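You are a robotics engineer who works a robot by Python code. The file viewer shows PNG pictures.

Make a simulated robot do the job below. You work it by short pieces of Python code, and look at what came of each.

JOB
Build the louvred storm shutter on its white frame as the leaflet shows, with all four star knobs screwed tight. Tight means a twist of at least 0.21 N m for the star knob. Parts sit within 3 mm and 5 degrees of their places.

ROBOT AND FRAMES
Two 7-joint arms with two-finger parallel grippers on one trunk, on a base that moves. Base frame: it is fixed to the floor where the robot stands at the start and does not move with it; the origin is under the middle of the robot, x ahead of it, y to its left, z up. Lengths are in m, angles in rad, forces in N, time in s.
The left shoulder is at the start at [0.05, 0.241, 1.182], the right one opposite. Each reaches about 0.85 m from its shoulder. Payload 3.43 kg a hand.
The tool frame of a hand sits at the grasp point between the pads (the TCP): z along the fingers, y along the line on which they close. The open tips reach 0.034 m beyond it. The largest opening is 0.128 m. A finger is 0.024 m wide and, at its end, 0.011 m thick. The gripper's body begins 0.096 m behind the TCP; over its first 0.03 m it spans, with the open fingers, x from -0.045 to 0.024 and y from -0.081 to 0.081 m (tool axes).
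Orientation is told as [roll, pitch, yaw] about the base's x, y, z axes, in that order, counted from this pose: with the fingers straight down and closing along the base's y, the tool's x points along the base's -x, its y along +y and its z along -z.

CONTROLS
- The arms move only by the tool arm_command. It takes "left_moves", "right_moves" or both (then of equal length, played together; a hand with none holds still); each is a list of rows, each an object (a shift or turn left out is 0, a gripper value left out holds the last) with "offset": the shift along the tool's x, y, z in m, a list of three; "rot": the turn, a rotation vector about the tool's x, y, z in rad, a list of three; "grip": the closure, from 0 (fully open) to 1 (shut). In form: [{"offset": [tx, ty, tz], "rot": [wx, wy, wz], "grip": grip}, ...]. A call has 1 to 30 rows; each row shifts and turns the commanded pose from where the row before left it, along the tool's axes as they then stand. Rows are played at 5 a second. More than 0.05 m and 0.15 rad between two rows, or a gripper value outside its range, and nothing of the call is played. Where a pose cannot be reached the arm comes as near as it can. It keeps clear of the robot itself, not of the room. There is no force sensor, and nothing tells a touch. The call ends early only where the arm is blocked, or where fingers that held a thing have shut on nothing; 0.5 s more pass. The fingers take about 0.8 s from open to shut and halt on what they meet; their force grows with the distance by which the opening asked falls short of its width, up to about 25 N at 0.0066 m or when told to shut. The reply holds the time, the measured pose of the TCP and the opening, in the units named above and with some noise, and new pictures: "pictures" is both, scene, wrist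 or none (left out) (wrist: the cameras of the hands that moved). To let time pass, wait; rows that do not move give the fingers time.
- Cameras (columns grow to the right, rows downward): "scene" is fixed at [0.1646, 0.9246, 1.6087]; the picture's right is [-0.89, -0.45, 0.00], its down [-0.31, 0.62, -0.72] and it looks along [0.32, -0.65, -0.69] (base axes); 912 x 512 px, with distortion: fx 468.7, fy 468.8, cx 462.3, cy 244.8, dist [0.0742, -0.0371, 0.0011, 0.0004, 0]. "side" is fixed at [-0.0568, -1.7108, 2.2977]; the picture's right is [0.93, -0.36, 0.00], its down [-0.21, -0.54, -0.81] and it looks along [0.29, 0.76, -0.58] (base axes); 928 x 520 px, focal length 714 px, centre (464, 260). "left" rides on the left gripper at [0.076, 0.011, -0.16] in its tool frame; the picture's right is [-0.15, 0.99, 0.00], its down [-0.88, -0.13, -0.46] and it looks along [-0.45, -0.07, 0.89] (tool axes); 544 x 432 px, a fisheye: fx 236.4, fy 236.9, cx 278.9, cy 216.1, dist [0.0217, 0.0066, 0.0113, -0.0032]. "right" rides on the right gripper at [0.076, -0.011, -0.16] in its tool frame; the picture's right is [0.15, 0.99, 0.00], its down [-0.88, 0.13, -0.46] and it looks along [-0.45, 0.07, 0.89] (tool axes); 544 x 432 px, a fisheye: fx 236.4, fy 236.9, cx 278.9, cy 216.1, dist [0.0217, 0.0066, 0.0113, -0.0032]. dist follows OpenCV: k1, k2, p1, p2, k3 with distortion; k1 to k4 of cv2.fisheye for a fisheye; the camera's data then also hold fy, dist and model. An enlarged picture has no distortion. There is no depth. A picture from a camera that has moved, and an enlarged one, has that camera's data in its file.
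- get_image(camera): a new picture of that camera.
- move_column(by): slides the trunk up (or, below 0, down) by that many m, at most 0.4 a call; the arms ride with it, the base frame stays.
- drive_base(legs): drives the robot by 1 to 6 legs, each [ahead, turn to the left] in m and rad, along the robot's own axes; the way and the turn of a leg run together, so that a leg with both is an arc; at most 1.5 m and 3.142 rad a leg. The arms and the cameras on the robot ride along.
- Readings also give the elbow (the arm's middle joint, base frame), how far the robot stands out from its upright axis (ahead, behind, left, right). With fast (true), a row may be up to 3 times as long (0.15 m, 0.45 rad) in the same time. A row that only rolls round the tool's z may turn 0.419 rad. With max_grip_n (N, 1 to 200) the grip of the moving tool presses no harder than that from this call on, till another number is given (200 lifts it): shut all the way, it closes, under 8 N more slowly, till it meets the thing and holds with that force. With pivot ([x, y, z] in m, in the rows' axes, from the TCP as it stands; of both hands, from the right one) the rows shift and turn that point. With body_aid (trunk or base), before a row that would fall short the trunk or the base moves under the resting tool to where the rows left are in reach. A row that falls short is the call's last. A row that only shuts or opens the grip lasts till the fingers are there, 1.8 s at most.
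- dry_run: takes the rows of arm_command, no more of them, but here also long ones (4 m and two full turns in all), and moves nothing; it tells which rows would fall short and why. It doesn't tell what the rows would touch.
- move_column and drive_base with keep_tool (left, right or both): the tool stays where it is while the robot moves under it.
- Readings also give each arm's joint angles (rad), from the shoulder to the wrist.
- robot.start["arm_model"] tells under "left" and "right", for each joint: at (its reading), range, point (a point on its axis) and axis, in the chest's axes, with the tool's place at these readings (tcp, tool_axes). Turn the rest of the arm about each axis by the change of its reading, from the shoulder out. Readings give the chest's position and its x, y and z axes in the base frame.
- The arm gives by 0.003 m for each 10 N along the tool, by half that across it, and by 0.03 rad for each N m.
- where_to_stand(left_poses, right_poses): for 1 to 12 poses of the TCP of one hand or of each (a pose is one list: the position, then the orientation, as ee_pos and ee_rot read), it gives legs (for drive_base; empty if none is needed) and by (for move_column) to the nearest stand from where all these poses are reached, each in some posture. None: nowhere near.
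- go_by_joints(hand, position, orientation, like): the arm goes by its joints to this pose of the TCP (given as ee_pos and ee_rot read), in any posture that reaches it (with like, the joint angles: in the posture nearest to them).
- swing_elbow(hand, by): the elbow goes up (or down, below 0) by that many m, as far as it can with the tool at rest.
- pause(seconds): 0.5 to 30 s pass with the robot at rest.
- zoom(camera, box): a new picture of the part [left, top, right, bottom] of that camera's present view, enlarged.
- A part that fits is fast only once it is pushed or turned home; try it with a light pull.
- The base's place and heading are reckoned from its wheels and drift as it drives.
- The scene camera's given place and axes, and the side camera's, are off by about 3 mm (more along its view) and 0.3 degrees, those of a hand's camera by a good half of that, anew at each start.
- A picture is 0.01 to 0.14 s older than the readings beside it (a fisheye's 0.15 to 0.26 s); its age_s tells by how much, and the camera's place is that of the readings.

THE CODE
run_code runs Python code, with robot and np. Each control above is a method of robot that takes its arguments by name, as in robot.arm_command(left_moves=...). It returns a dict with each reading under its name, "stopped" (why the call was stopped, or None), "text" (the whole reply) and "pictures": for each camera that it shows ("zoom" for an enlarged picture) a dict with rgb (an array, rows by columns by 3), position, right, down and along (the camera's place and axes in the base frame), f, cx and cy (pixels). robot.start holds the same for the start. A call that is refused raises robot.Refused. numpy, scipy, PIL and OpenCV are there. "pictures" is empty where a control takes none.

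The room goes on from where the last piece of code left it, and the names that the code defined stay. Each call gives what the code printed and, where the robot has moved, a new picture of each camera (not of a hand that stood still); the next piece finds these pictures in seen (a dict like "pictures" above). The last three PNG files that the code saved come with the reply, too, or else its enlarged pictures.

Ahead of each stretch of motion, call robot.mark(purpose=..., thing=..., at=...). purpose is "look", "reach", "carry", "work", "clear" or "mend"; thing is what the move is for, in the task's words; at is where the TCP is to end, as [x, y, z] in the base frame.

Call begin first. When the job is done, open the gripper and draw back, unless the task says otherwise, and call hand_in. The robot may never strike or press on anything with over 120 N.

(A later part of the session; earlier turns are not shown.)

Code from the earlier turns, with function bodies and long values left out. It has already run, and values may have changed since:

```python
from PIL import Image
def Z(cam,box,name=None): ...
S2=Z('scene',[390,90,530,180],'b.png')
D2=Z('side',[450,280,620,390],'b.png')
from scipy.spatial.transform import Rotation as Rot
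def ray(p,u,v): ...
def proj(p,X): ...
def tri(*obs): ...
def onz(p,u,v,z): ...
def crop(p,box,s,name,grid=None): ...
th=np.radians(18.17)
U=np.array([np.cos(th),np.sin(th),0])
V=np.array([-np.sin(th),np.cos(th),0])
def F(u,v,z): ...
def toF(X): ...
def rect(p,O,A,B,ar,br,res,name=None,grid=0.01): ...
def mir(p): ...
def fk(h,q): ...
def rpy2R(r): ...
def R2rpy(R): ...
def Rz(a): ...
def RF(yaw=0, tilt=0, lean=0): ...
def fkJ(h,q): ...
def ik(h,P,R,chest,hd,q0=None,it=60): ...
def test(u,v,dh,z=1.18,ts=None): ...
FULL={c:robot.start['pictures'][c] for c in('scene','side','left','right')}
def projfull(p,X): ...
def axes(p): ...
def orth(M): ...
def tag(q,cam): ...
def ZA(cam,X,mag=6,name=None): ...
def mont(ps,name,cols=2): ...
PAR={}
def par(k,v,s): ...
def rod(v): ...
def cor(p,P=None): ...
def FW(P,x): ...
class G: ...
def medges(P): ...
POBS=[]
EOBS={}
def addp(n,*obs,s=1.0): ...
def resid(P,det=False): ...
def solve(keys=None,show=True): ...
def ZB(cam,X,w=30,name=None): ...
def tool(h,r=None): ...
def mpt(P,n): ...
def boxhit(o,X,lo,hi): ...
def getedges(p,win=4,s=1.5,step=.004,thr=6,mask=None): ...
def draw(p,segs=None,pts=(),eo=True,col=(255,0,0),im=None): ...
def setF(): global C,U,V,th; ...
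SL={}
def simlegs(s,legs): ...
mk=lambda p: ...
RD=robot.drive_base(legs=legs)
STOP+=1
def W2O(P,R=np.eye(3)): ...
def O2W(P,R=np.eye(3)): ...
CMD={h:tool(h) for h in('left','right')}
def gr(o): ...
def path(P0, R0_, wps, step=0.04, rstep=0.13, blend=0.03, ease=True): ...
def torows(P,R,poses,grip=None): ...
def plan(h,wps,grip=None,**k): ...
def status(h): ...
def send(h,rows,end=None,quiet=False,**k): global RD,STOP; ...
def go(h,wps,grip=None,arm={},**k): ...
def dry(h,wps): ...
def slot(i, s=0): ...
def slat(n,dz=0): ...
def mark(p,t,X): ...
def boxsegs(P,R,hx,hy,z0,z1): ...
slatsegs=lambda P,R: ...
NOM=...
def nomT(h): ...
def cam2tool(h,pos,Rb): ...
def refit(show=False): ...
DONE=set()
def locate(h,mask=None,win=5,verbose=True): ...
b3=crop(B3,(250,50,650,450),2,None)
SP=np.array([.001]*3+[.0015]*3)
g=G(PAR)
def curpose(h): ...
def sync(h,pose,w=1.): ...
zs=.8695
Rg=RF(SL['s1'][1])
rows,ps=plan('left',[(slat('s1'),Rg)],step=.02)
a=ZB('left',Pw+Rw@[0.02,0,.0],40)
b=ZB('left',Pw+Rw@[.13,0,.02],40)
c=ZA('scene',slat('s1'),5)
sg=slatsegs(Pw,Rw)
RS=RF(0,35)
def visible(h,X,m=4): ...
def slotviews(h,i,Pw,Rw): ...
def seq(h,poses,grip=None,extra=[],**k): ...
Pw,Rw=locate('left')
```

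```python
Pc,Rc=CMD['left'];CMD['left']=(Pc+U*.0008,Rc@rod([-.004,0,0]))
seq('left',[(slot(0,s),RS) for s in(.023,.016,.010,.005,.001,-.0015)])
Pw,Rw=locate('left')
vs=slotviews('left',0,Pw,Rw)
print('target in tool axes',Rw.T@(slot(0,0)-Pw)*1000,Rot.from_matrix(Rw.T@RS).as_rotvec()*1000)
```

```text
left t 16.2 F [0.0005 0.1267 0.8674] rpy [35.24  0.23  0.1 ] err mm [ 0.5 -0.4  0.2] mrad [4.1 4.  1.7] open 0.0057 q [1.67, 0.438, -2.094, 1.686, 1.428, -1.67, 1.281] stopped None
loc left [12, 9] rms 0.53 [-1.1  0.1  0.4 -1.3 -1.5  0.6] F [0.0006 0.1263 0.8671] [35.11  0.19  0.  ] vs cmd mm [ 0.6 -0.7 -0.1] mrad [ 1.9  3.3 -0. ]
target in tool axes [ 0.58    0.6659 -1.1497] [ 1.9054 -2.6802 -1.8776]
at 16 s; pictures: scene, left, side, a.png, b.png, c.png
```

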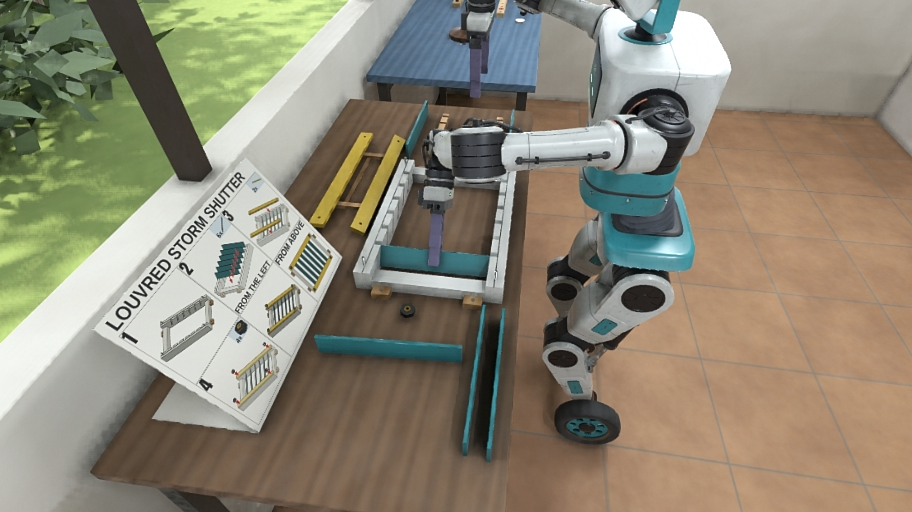

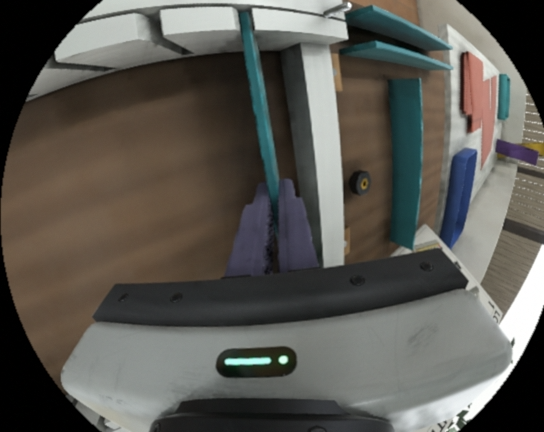

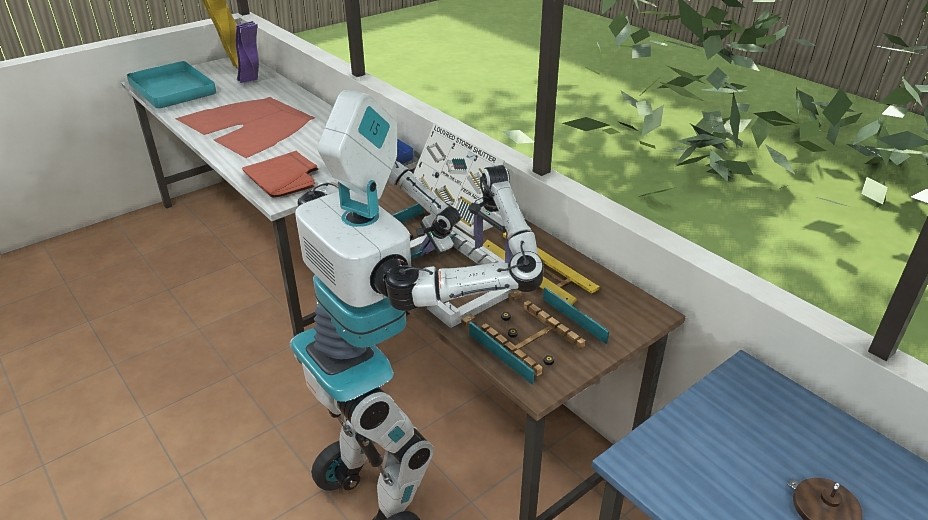

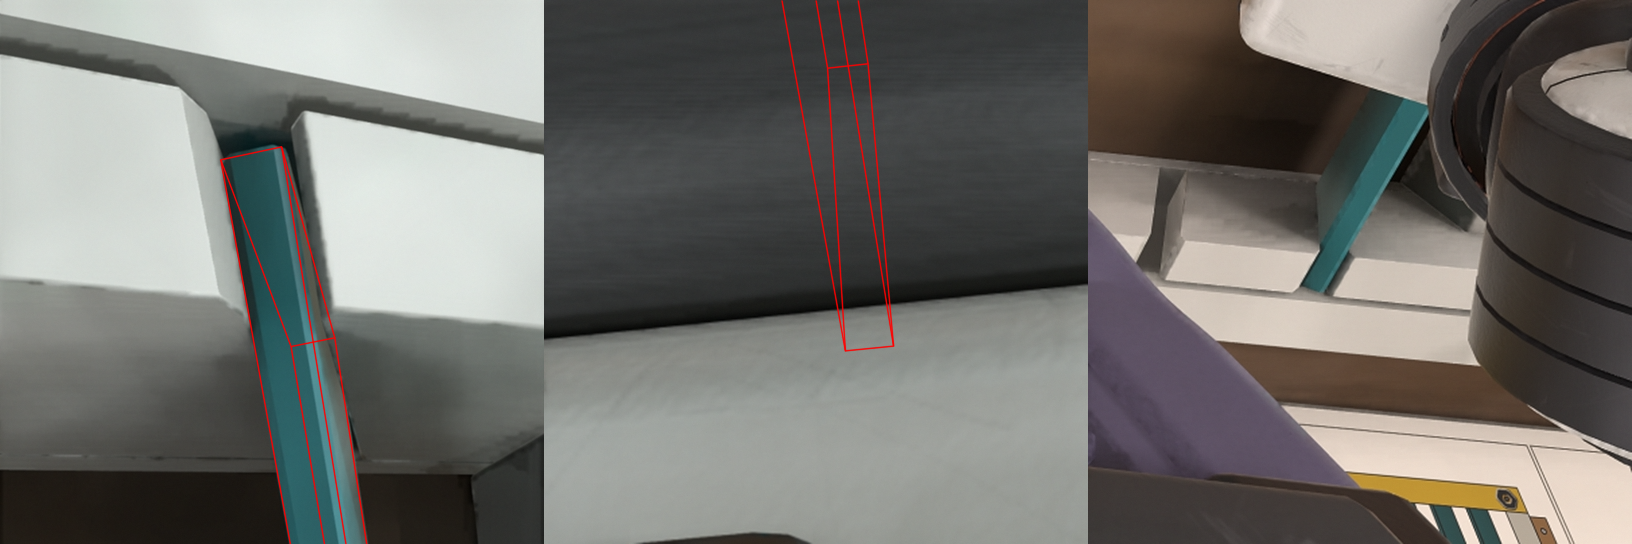

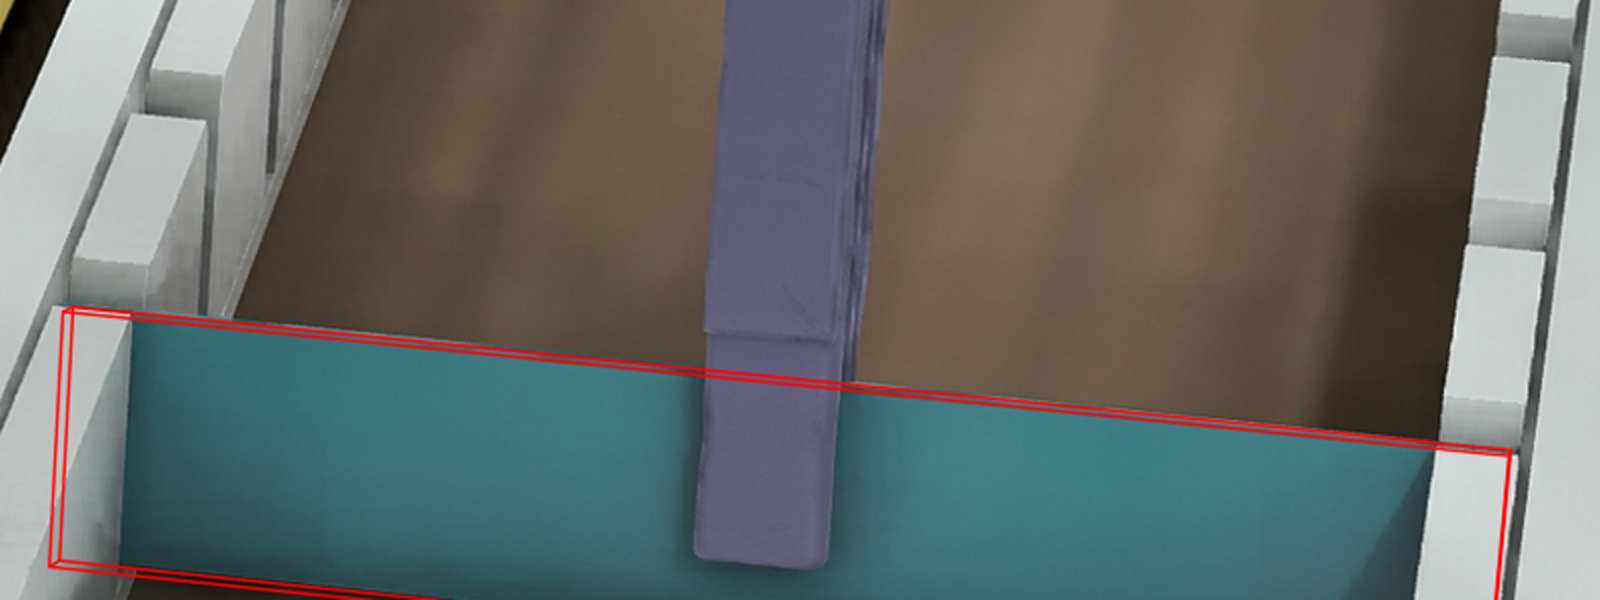

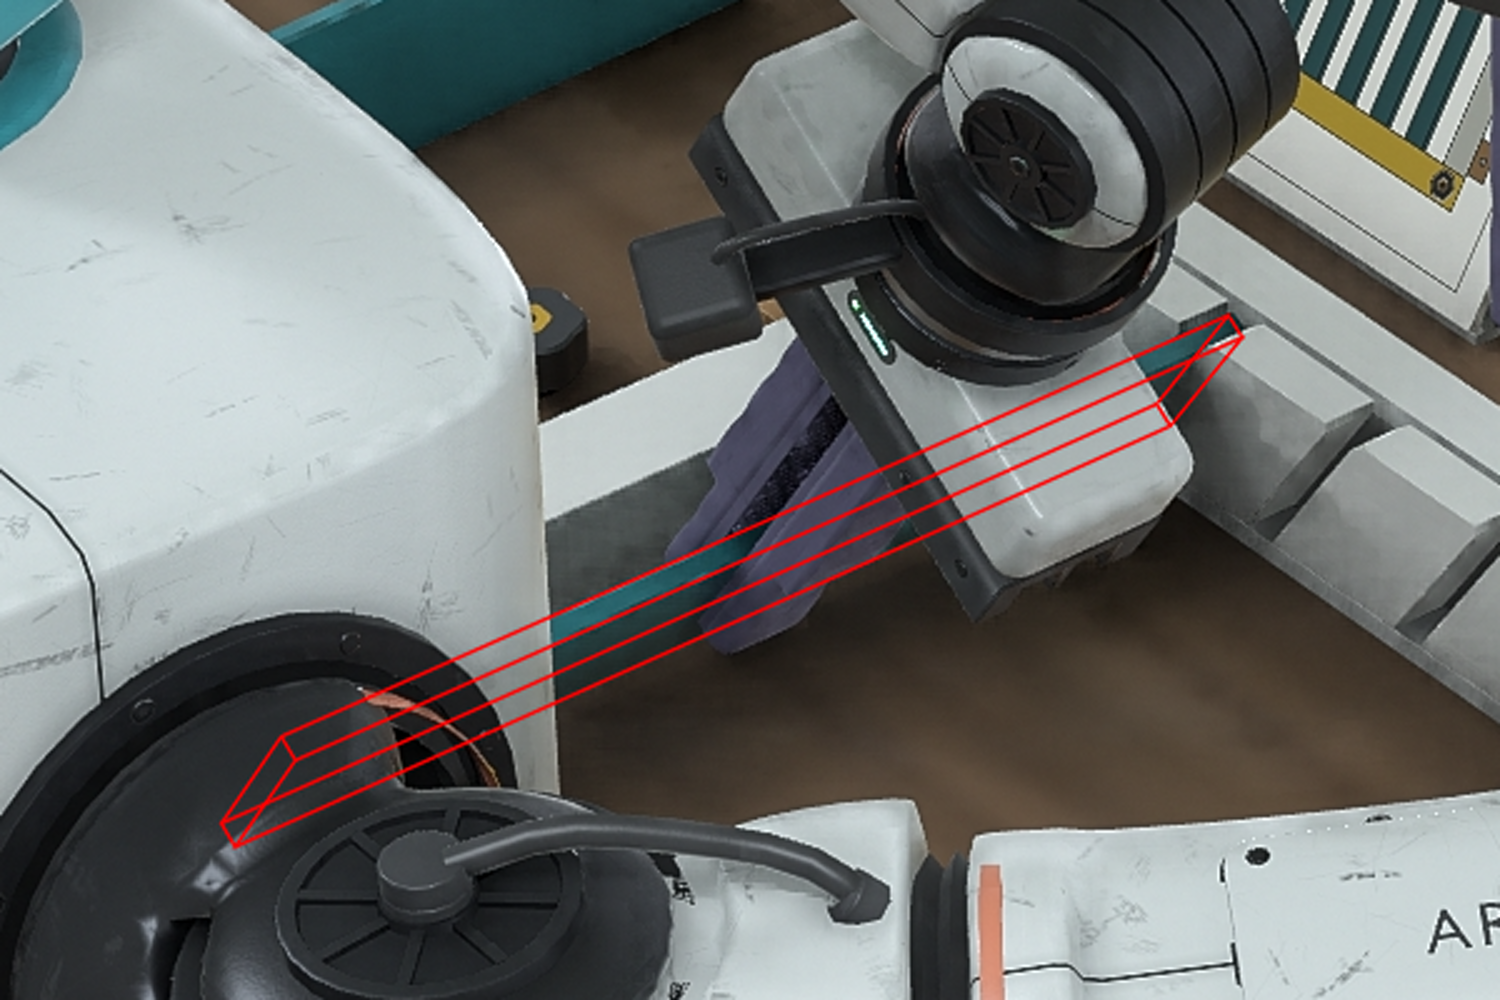

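```python
for q in locate.ps: EOBS.pop(id(q),0)
def release_slat(h,i,name):
    mark('clear',name,slot(i,.075));send(h,[dict(grip=gr(.023))],quiet=True)
def fetch_slat(h,i,n,name,yaw,via=[]):
    Rg=RF(yaw);mark('reach',name,slat(n))
    rows,ps=plan(h,([(slot(i,.08),RS)] if i is not None else [])+via+[(slat(n,.085),Rg),(slat(n,-.0005),Rg)],step=.035,rstep=.13)
    send(h,rows,ps[-1]);return Rg
release_slat('left',0,'first slat')
Rg=fetch_slat('left',0,'s2','second slat',SL['s2'][1])
def inhand(h):
    FULL[h]=p=robot.get_image(camera=h)['pictures'][h];P,R=tool(h);k=(h,STOP)
    if k not in DONE: NOM[h].append((R.T@(p['position']-P),R.T@axes(p)));DONE.add(k)
    par(k,np.zeros(6),SP);return curpose(h)
Pw,Rw=inhand('left');print(toF(Pw))
a=ZB('left',Pw+Rw@[0.02,0,.0],40);b=ZB('left',Pw+Rw@[.13,0,.02],40);c=ZA('side',slot(0))
sg=slatsegs(Pw,Rw)
mont([draw(a,sg),draw(b,sg)],'a.png');mont([crop(c,(164,60,764,460),2,None)],'b.png')
```

```text
left t 20.4 F [0.0438 0.3829 0.8685] rpy [-0.11  0.23  3.25] err mm [ 1.   2.8 -1.2] mrad [-2.2  3.9  4.8] open 0.0232 q [1.679, 1.154, -1.995, 1.286, 1.71, -1.278, 0.185] stopped None
[0.0445 0.3827 0.8691]
at 20 s; pictures: scene, left, side, a.png, b.png
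```

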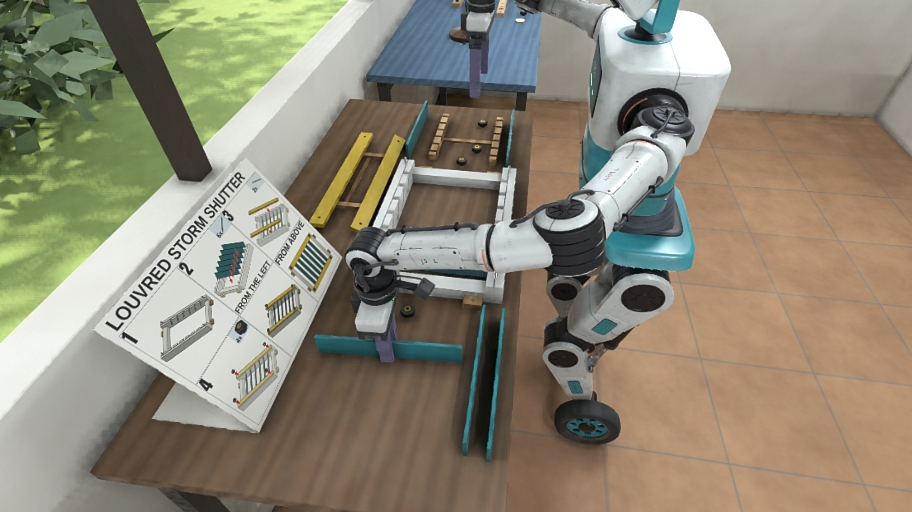

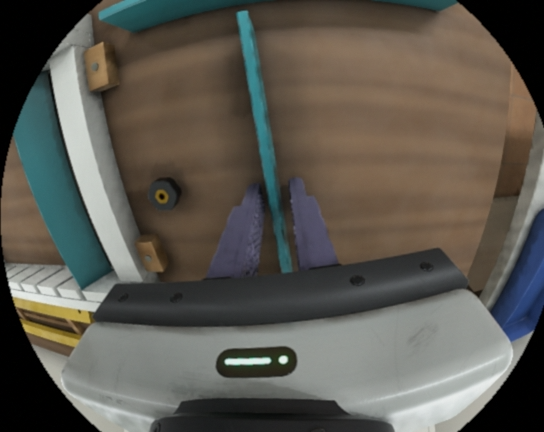

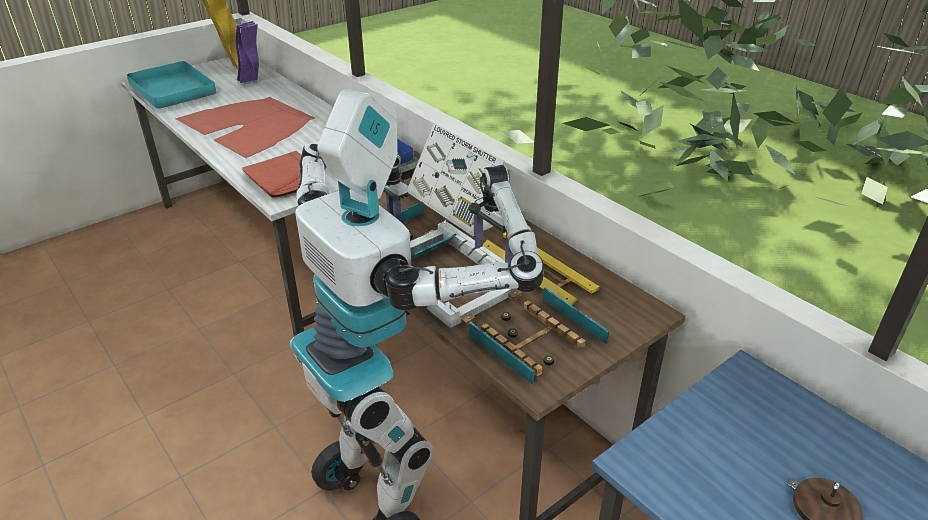

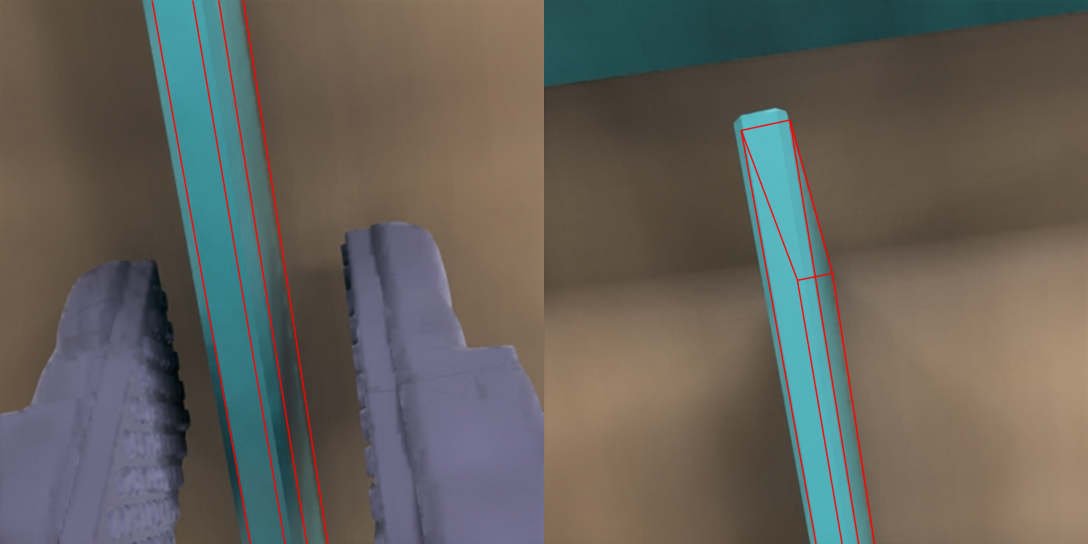

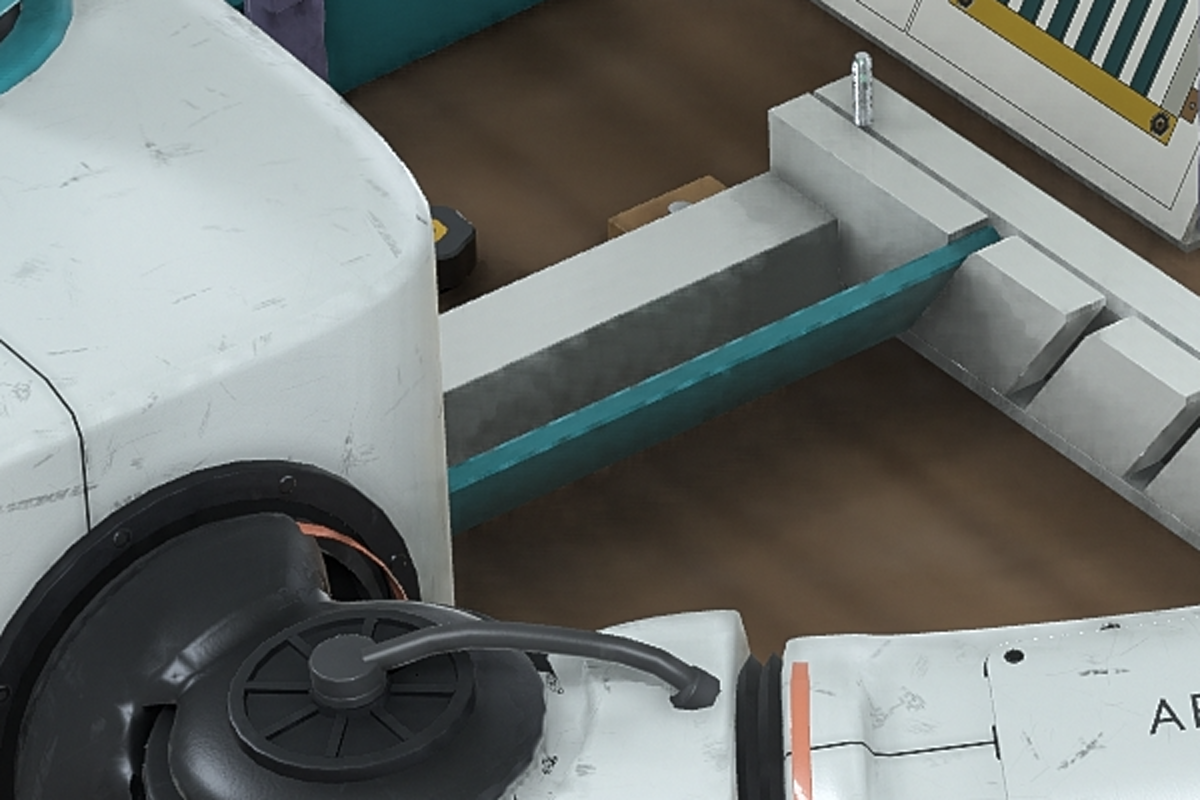

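```python
def teal(im):
    im=im.astype(float);return (im[...,1]+im[...,2])/2-im[...,0]
def slat_u(Pw,Rw):
    c=ZA('scene',Pw+Rw@[0,0,.025],5.5);res=.0001
    im=rect(cor(c),Pw+Rw@[0,0.0,0],-Rw[:,0],-Rw[:,2],(-.15,.15),(-.06,.01),res,grid=None)
    pr=np.median(teal(im)[180:300],0);ref=np.median(pr[300:2700]);k=np.where(pr>ref/2)[0];a,b=-.15+k[0]*res,-.15+k[-1]*res
    d=cor(c)['position']-Pw;d=Rw.T@d  # thickness widens the outline
    b-=.0035*abs((-d[0]-b)/d[1]);a+=.0035*abs((-d[0]-a)/d[1])
    tops=[]
    for sl in(slice(200,500),slice(2500,2800)):
        col=np.median(teal(im)[:,sl],1);kk=np.where(col[:250]<ref/2)[0];tops.append(.01-(kk[-1] if len(kk) else 0)*res)
    print('slat ends %.1f %.1f mid %.1f  top near/far %.1f %.1f'%(a*1e3,b*1e3,(a+b)*500,tops[0]*1e3,tops[1]*1e3))
    return (a+b)/2,tops,c
def locate(h,mask=None,win=5,verbose=True,pts=None,keep=False):
    inhand(h);k=(h,STOP)
    pts=pts or [F(u,v,.865) for u in(-.125,.135) for v in(-.18,-.09,0,.09,.18)]
    ps=[ZB(h,W2O(X)[0],40) for X in pts if visible(h,X)]
    n=[];rms=-1
    sv=(dict(EOBS),list(POBS));POBS.clear();EOBS.clear()
    try:
        for w in(win*2,win,3):
            n=[getedges(q,w,step=.004,mask=mask) for q in ps]
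            if EOBS: solve([k],show=False);rms=np.sqrt(np.mean(resid(PAR)**2))
        locate.ims=[draw(q) for q in ps]
        if not keep: EOBS.clear()
    finally: EOBS.update(sv[0]);POBS[:]=sv[1]
    Pw,Rw=curpose(h);Pc,Rc=O2W(*CMD[h])
    if verbose: print('loc',h,n,'rms %.2f'%rms,(PAR[k]*1000).round(1),'F',toF(Pw),np.degrees(R2rpy(Rz(-th)@Rw)).round(2),'vs cmd mm',(Rz(-th)@(Pw-Pc)*1000).round(1),'mrad',(Rz(-th)@Rot.from_matrix(Rw@Rc.T).as_rotvec()*1000).round(1))
    locate.ps=ps
    return Pw,Rw
def carry_slat(h,n,i,name,Rg,via=[]):
    mark('carry',name,slot(i))
    go(h,[(slat(n,.12),Rg)]+via+[(slot(i,.105),RS),(slot(i,.063),RS)],step=.035,rstep=.11)
def check_slat(h,i,s=.063):
    Pw,Rw=locate(h);du,tops,c=slat_u(Pw,Rw);Ps=Pw-Rw[:,0]*du
    sg=boxsegs(Ps,Rw,.139,.0035,0,.049);vm=(g.va+g.vb)/2-i*g.pitch
    a=ZB(h,W2O(F(-.13,vm,.875))[0],30);d=ZA('side',F(0,vm,.88))
    mont([draw(a,sg,im=draw(a,col=(0,0,255))),draw(c,sg)],'a.png');mont([crop(dict(d,rgb=draw(d,sg)),(164,60,764,460),1.6,None)],'b.png')
    print('target in tool axes',Rw.T@(slot(i,s)-Ps)*1000,Rot.from_matrix(Rw.T@RS).as_rotvec()*1000)
    return Ps,Rw
dry('left',[(slat('s2',.12),Rg),(slot(1,.105),RS),(slot(1,0),RS)])
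send('left',[dict(grip=1.)])
carry_slat('left','s2',1,'second slat',Rg)
Ps,Rw=check_slat('left',1)
```

```text
every row is in reach
left t 21.1 F [0.0439 0.3828 0.8685] rpy [-0.17  0.23  3.25] err mm [ 1.2  2.7 -1.2] mrad [-3.2  3.8  4.8] open 0.0061 q [1.679, 1.154, -1.995, 1.286, 1.71, -1.278, 0.185] stopped None
left t 24.9 F [-0.0017  0.0353  0.9194] rpy [34.72 -0.11 -0.31] err mm [-1.7  1.4 -0.7] mrad [-4.9 -2.  -5.3] open 0.0061 q [1.74, 0.211, -2.002, 1.583, 1.602, -1.768, 1.339] stopped None
loc left [80, 50, 37, 38, 42] rms 0.40 [-0.9 -1.2 -2.6  0.4  1.9  0.6] F [-0.0022  0.0339  0.9206] [34.81 -0.08 -0.37] vs cmd mm [-2.2 -0.   0.5] mrad [-3.3 -1.4 -6.5]
slat ends -139.7 139.0 mid -0.4  top near/far -0.3 0.4
target in tool axes [-2.6002 -0.2792  0.4445] [-3.33    4.8619 -4.5062]
at 25 s; pictures: scene, left, side, a.png, b.png
```

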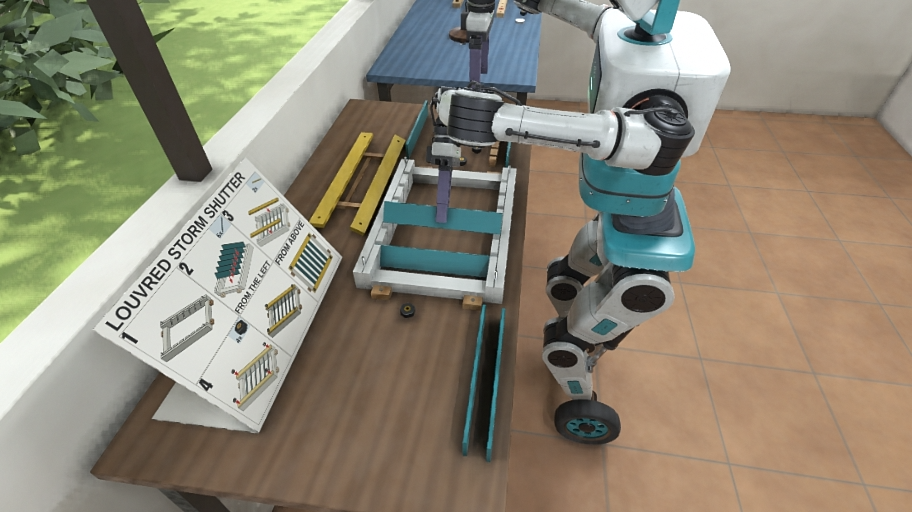

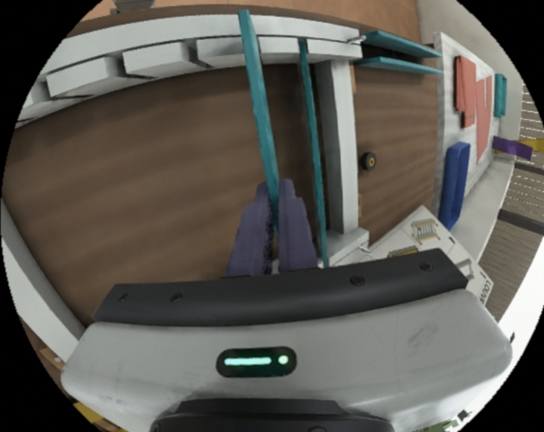

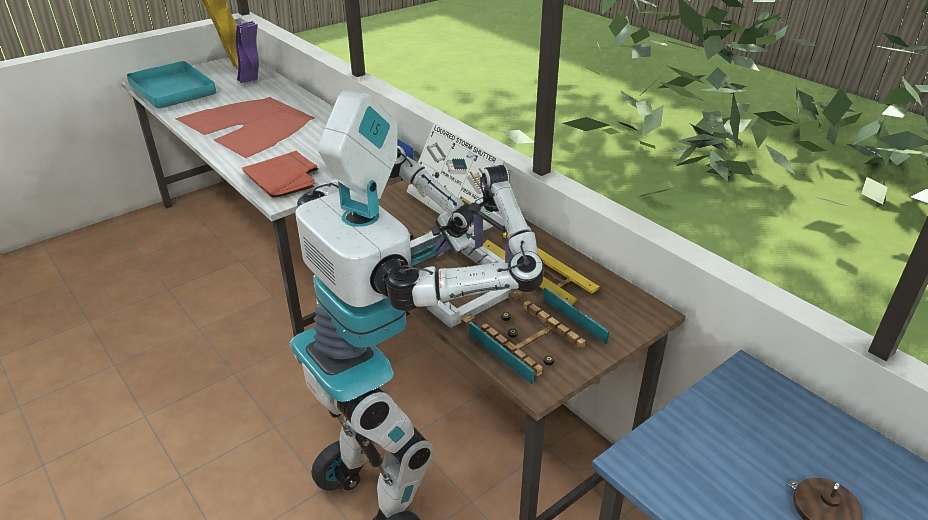

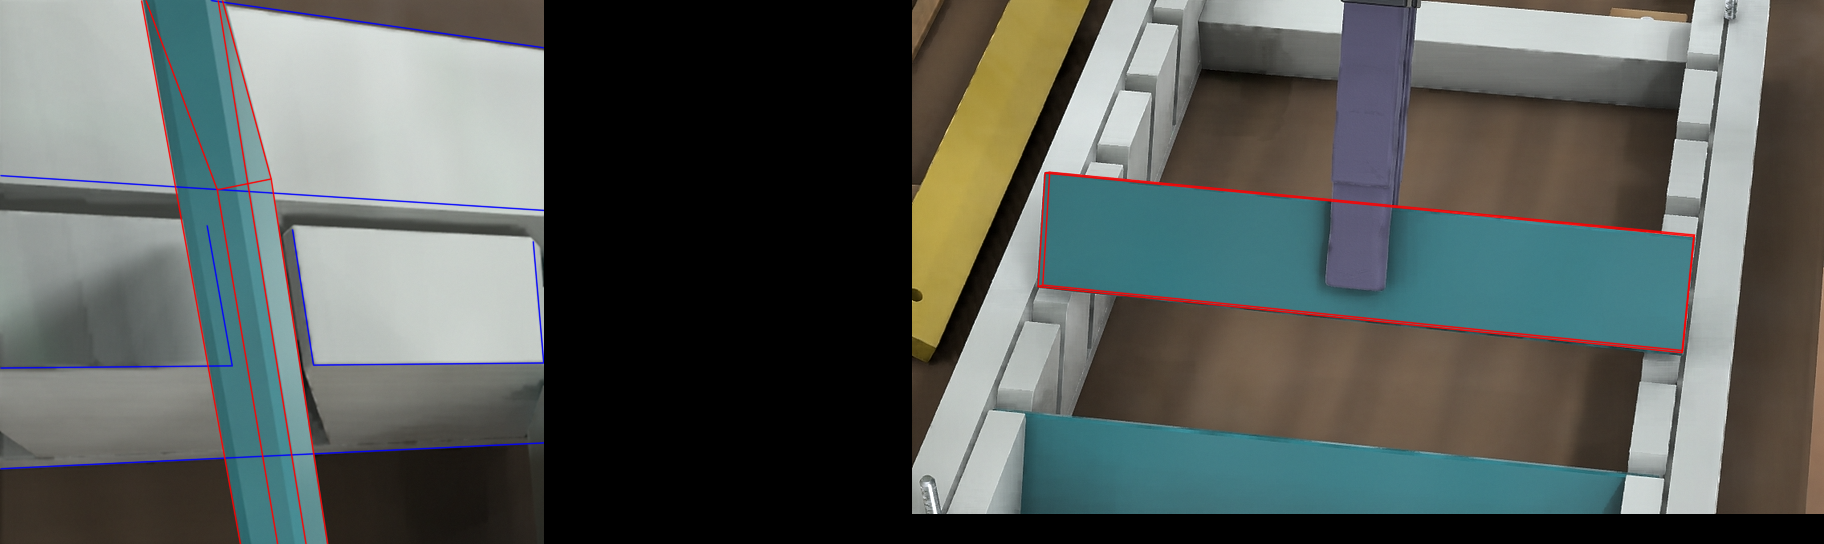

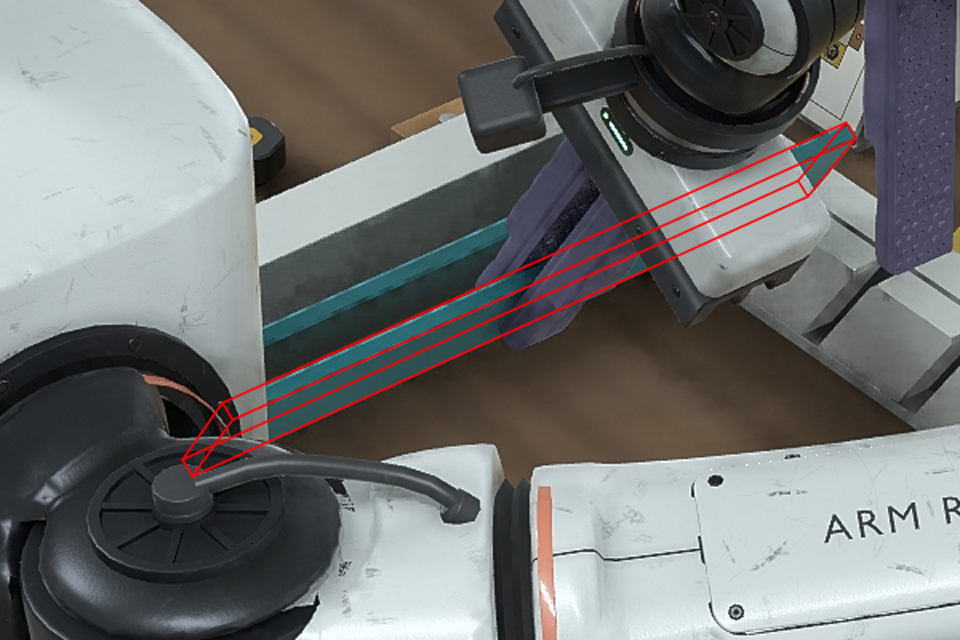

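```python
def sync2(h,pose,wp,wr):
    P,R=W2O(*pose);Pc,Rc=CMD[h];CMD[h]=(Pc+wp*(P-Pc),Rc@rod(wr*Rot.from_matrix(Rc.T@R).as_rotvec()))
def insert_slat(h,i,Ps,Rw):
    sync2(h,(Ps,Rw),.7,.55)
    seq(h,[(slot(i,s),RS) for s in(.059,.055,.051,.046,.041)])
    Pw,Rw=inhand(h);du,tops,c=slat_u(Pw,Rw);lag=(Rw.T@(slot(i,.041)-Pw))[2];print('lag',lag)
    if lag>.003 or max(np.abs(tops))>.004: Image.fromarray(c['rgb']).save('c.png');raise RuntimeError('not entered')
    seq(h,[(slot(i,s),RS) for s in(.033,.024,.015,.008,.002,-.0012)])
    Pw,Rw=inhand(h);print('left to seat',Rw.T@(slot(i,-.001)-Pw)*1000)
    c=ZA('scene',slot(i),5);a=ZB(h,W2O(slot(i)-U*.13)[0],30);mont([c,a],'a.png')
insert_slat('left',1,Ps,Rw)
```

```text
left t 26.2 F [0.0007 0.0475 0.9016] rpy [35.18  0.    0.15] err mm [ 0.7  0.9 -0.4] mrad [3.1 0.  2.7] open 0.0061 q [1.714, 0.222, -2.04, 1.571, 1.576, -1.733, 1.335] stopped None
slat ends -140.5 137.7 mid -1.4  top near/far 1.9 2.8
lag -0.0014108796458594509
left t 27.6 F [0.0019 0.0727 0.868 ] rpy [35.18  0.11  0.15] err mm [1.9 1.9 0.5] mrad [3.1 2.  2.7] open 0.0061 q [1.66, 0.269, -2.086, 1.583, 1.506, -1.677, 1.33] stopped None
left to seat [ 1.6511  0.0119 -0.625 ]
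at 28 s; pictures: scene, left, side, a.png
```

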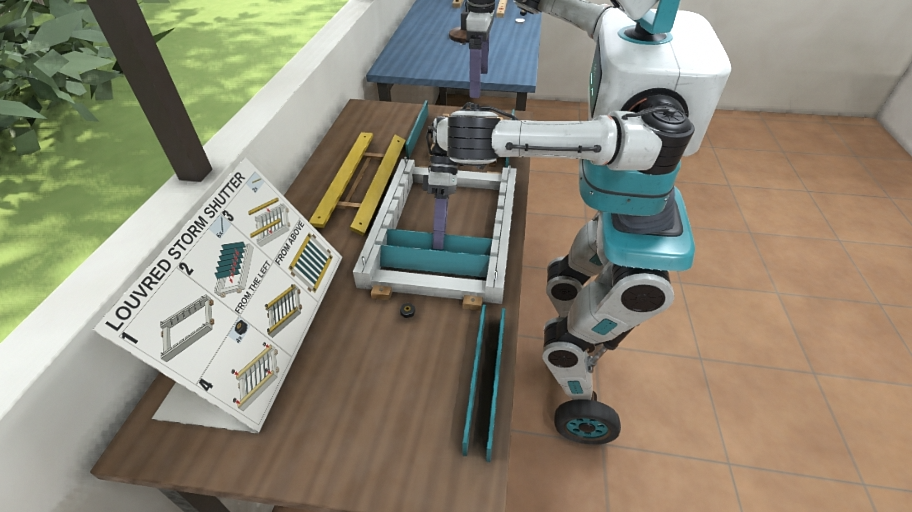

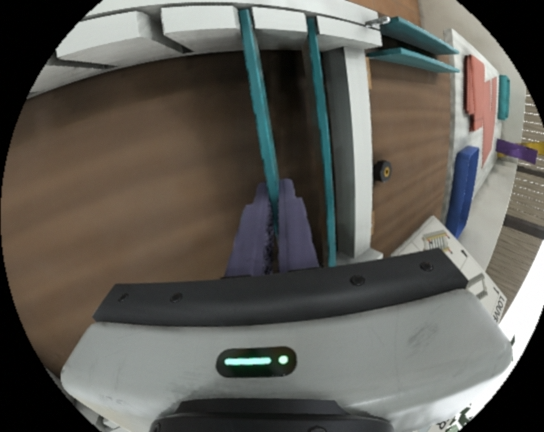

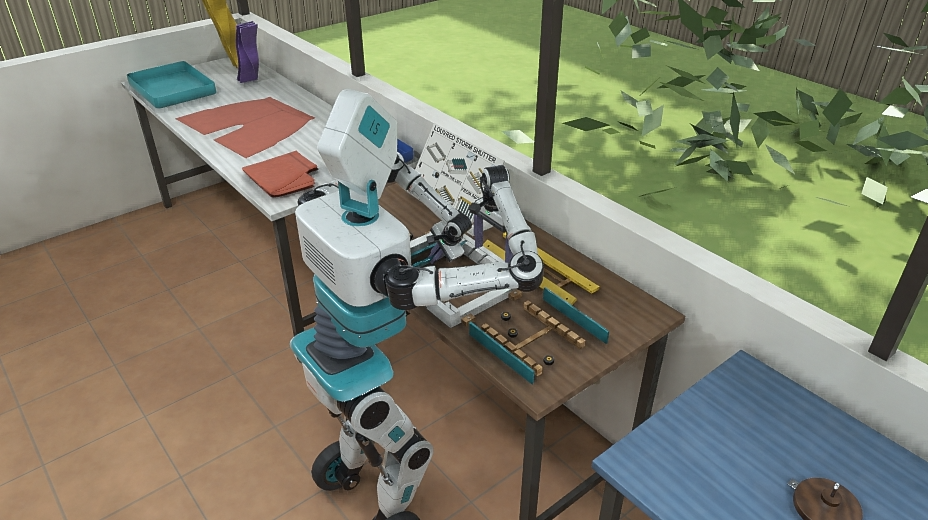

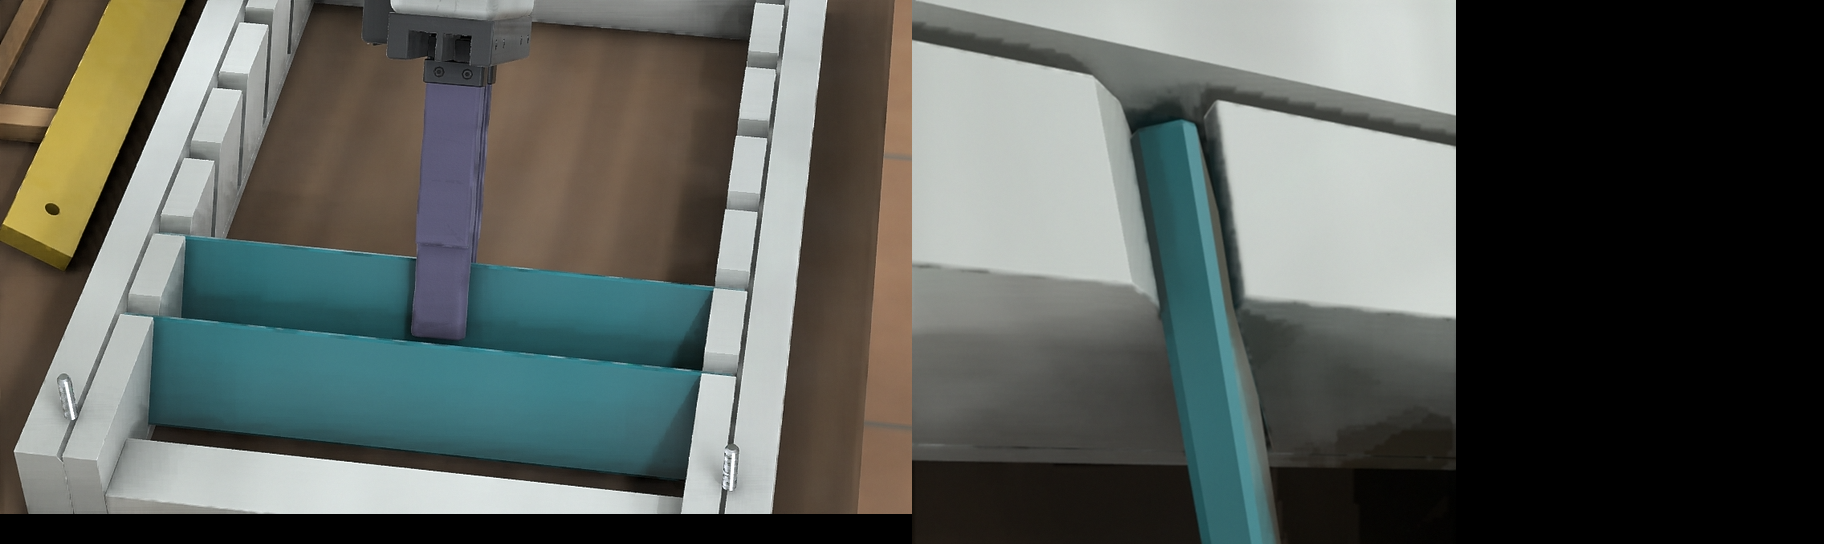

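```python
zs=.8697
for n,(a1,a2,b1_,b2_) in dict(s5=((149,310),(510,36),(264,60),(812,243)),s6=((729,378),(158,200),(761,111),(457,433))).items():
    A,ea=tri((cor(S2),*a1),(cor(D2),*a2));B,eb=tri((cor(S2),*b1_),(cor(D2),*b2_));A=toF(A);B=toF(B)
    SL[n]=((A+B)/2,np.degrees(np.arctan2(*(A-B)[1::-1]))-180);print(n,A,B,SL[n],np.linalg.norm(A-B))
def send2(lr,rr,le,re,**k):
    global RD,STOP
    n=max(len(lr),len(rr));lr=lr+[dict()]*(n-len(lr));rr=rr+[dict()]*(n-len(rr))
    for i in range(0,n,30):
        RD=robot.arm_command(left_moves=lr[i:i+30],right_moves=rr[i:i+30],**k);STOP+=1
        if RD['stopped']: break
    CMD['left']=le;CMD['right']=re;status('left');status('right')
    if RD['stopped']: print(RD['text']);raise RuntimeError('stopped')
sync2('right',locate('right'),1,1)
release_slat('left',1,'second slat')
Pc,Rc=CMD['left'];CMD['left']=(Pc+U*.001+V*.001,Rc)
Rg=RF(SL['s3'][1]);mark('reach','third slat',slat('s3'))
lr,lp=plan('left',[(slot(1,.085),RS),(slat('s3',.095),Rg),(slat('s3',-.0005),Rg)],step=.035)
rr,rp=plan('right',[(slat('s5',.085),RF(SL['s5'][1]))],gr(.023),step=.025,rstep=.1)
send2(lr,rr,lp[-1],rp[-1])
def grasp_view(h):
    Pw,Rw=inhand(h);print(toF(Pw))
    a=ZB(h,W2O(Pw+Rw@[0.02,0,.0])[0],40);b=ZB(h,W2O(Pw+Rw@[.13,0,.02])[0],40)
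    sg=boxsegs(Pw,Rw,.139,.0035,0.0,.049);mont([draw(a,sg),draw(b,sg)],'a.png')
grasp_view('left')
dry('left',[(slat('s3',.12),Rg),(slot(2,.105),RS),(slot(2,0),RS),(slot(3,.105),RS),(slot(3,0),RS)]);
```

```text
s5 [ 0.1661 -0.3021  0.8683] [ 0.1621 -0.5797  0.8694] (array([ 0.1641, -0.4409,  0.8688]), np.float64(-90.83023638587231)) 0.2776084567096792
s6 [-0.1331 -0.2821  0.8685] [-0.131 -0.56   0.869] (array([-0.1321, -0.421 ,  0.8687]), np.float64(-89.55659009818793)) 0.27790465892997324
loc right [119, 138, 173, 183, 131, 106, 69, 24, 6, 5] rms 0.49 [-1.3 -1.2 -0.8 -2.1  0.1  2.1] F [-0.0459 -0.2827  1.1071] [ 0.04 -0.24 -1.72] vs cmd mm [-1.3 -0.7  0.2] mrad [ 0.7 -1.2 -1.7]
left t 32.8 F [-0.1276  0.4054  0.8679] rpy [ 0.11  0.23 89.94] err mm [-0.7 -2.4 -1.8] mrad [-4.   2.  -0.8] open 0.0229 q [1.97, 1.766, -2.161, 1.876, 1.442, -1.408, 1.74] stopped None
right t 32.8 F [ 0.1636 -0.4391  0.9552] rpy [ -0.17   0.23 -90.49] err mm [-0.5  1.8  0. ] mrad [4. 3. 6.] open 0.0233 q [1.583, 0.508, -1.557, 0.785, -1.574, 1.593, -1.312] stopped None
[-0.1274  0.4065  0.868 ]
every row is in reach
at 33 s; pictures: scene, right, left, side, a.png
```

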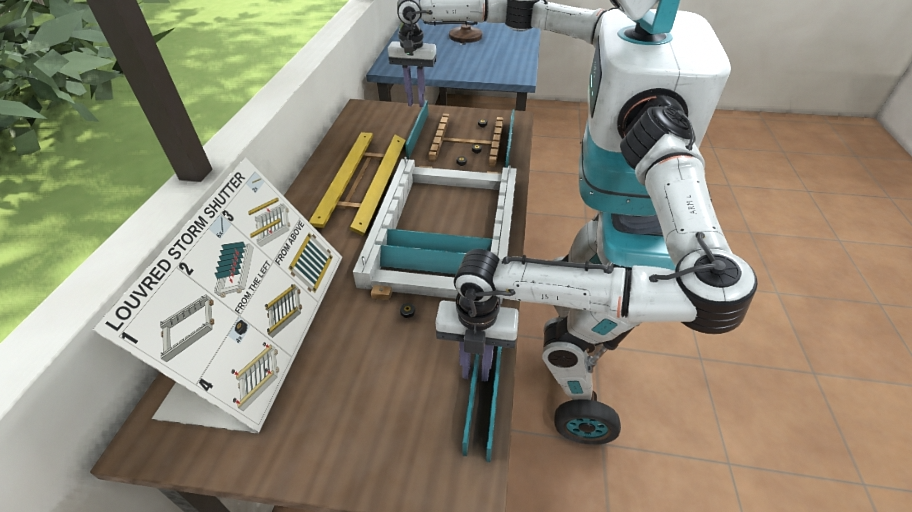

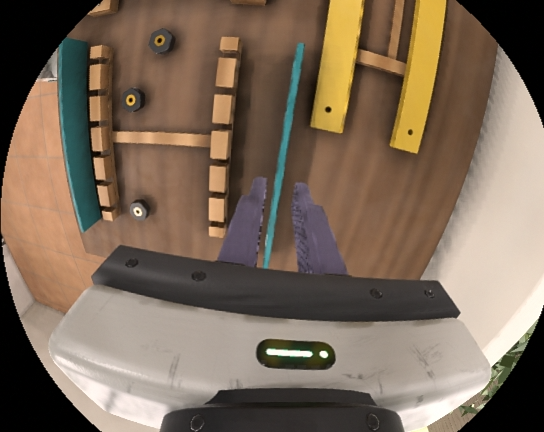

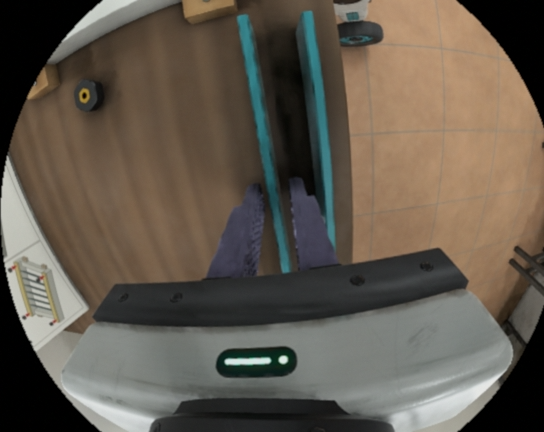

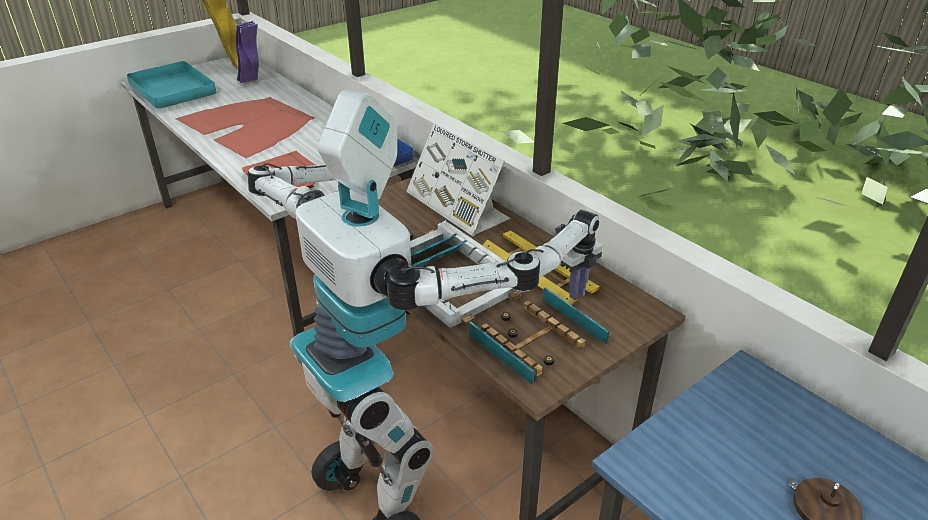

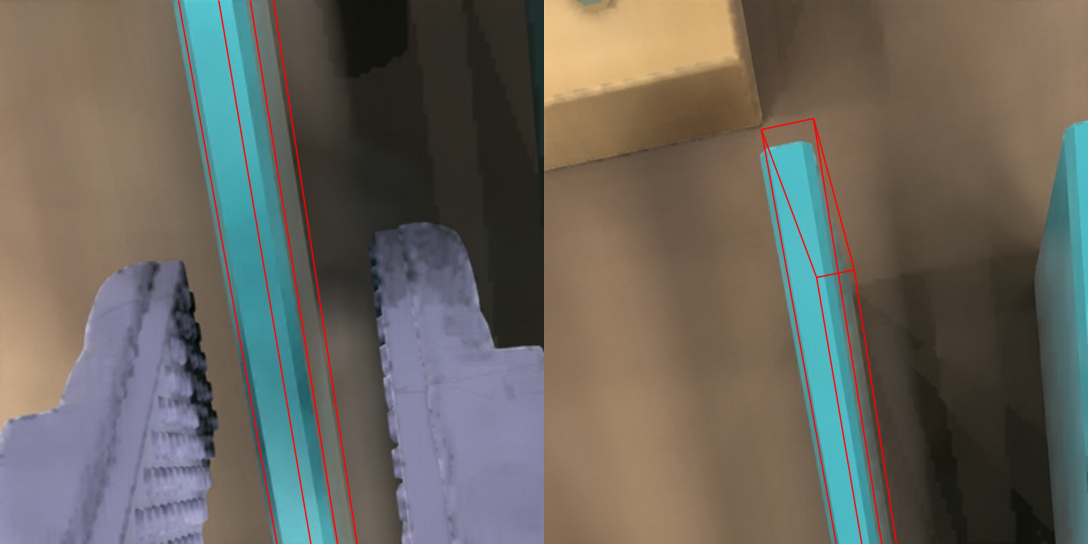

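```python
send('left',[dict(grip=1.)])
carry_slat('left','s3',2,'third slat',Rg)
Ps,Rw=check_slat('left',2)
```

```text
left t 33.6 F [-0.1276  0.4053  0.8679] rpy [ 0.11  0.23 89.94] err mm [-0.7 -2.5 -1.8] mrad [-4.   2.  -0.8] open 0.0062 q [1.97, 1.768, -2.161, 1.878, 1.442, -1.408, 1.742] stopped None
left t 38.2 F [ 0.0025 -0.0242  0.9176] rpy [34.78  0.23  0.15] err mm [ 2.5 -2.1 -2.5] mrad [-3.9  4.   2.7] open 0.0062 q [1.731, 0.01, -2.016, 1.386, 1.686, -1.765, 1.332] stopped None
loc left [52, 54, 86, 79, 51, 69] rms 0.52 [-1.3  0.2 -1.  -0.6 -0.8  1.4] F [ 0.001  -0.0262  0.9182] [34.86  0.32  0.07] vs cmd mm [ 1.  -4.  -1.9] mrad [-2.5  5.6  1.2]
slat ends -136.4 142.3 mid 3.0  top near/far 1.7 2.8
target in tool axes [3.9457 4.4101 0.7495] [-2.5249 -5.2901 -2.2613]
at 38 s; pictures: scene, left, side, a.png, b.png
```

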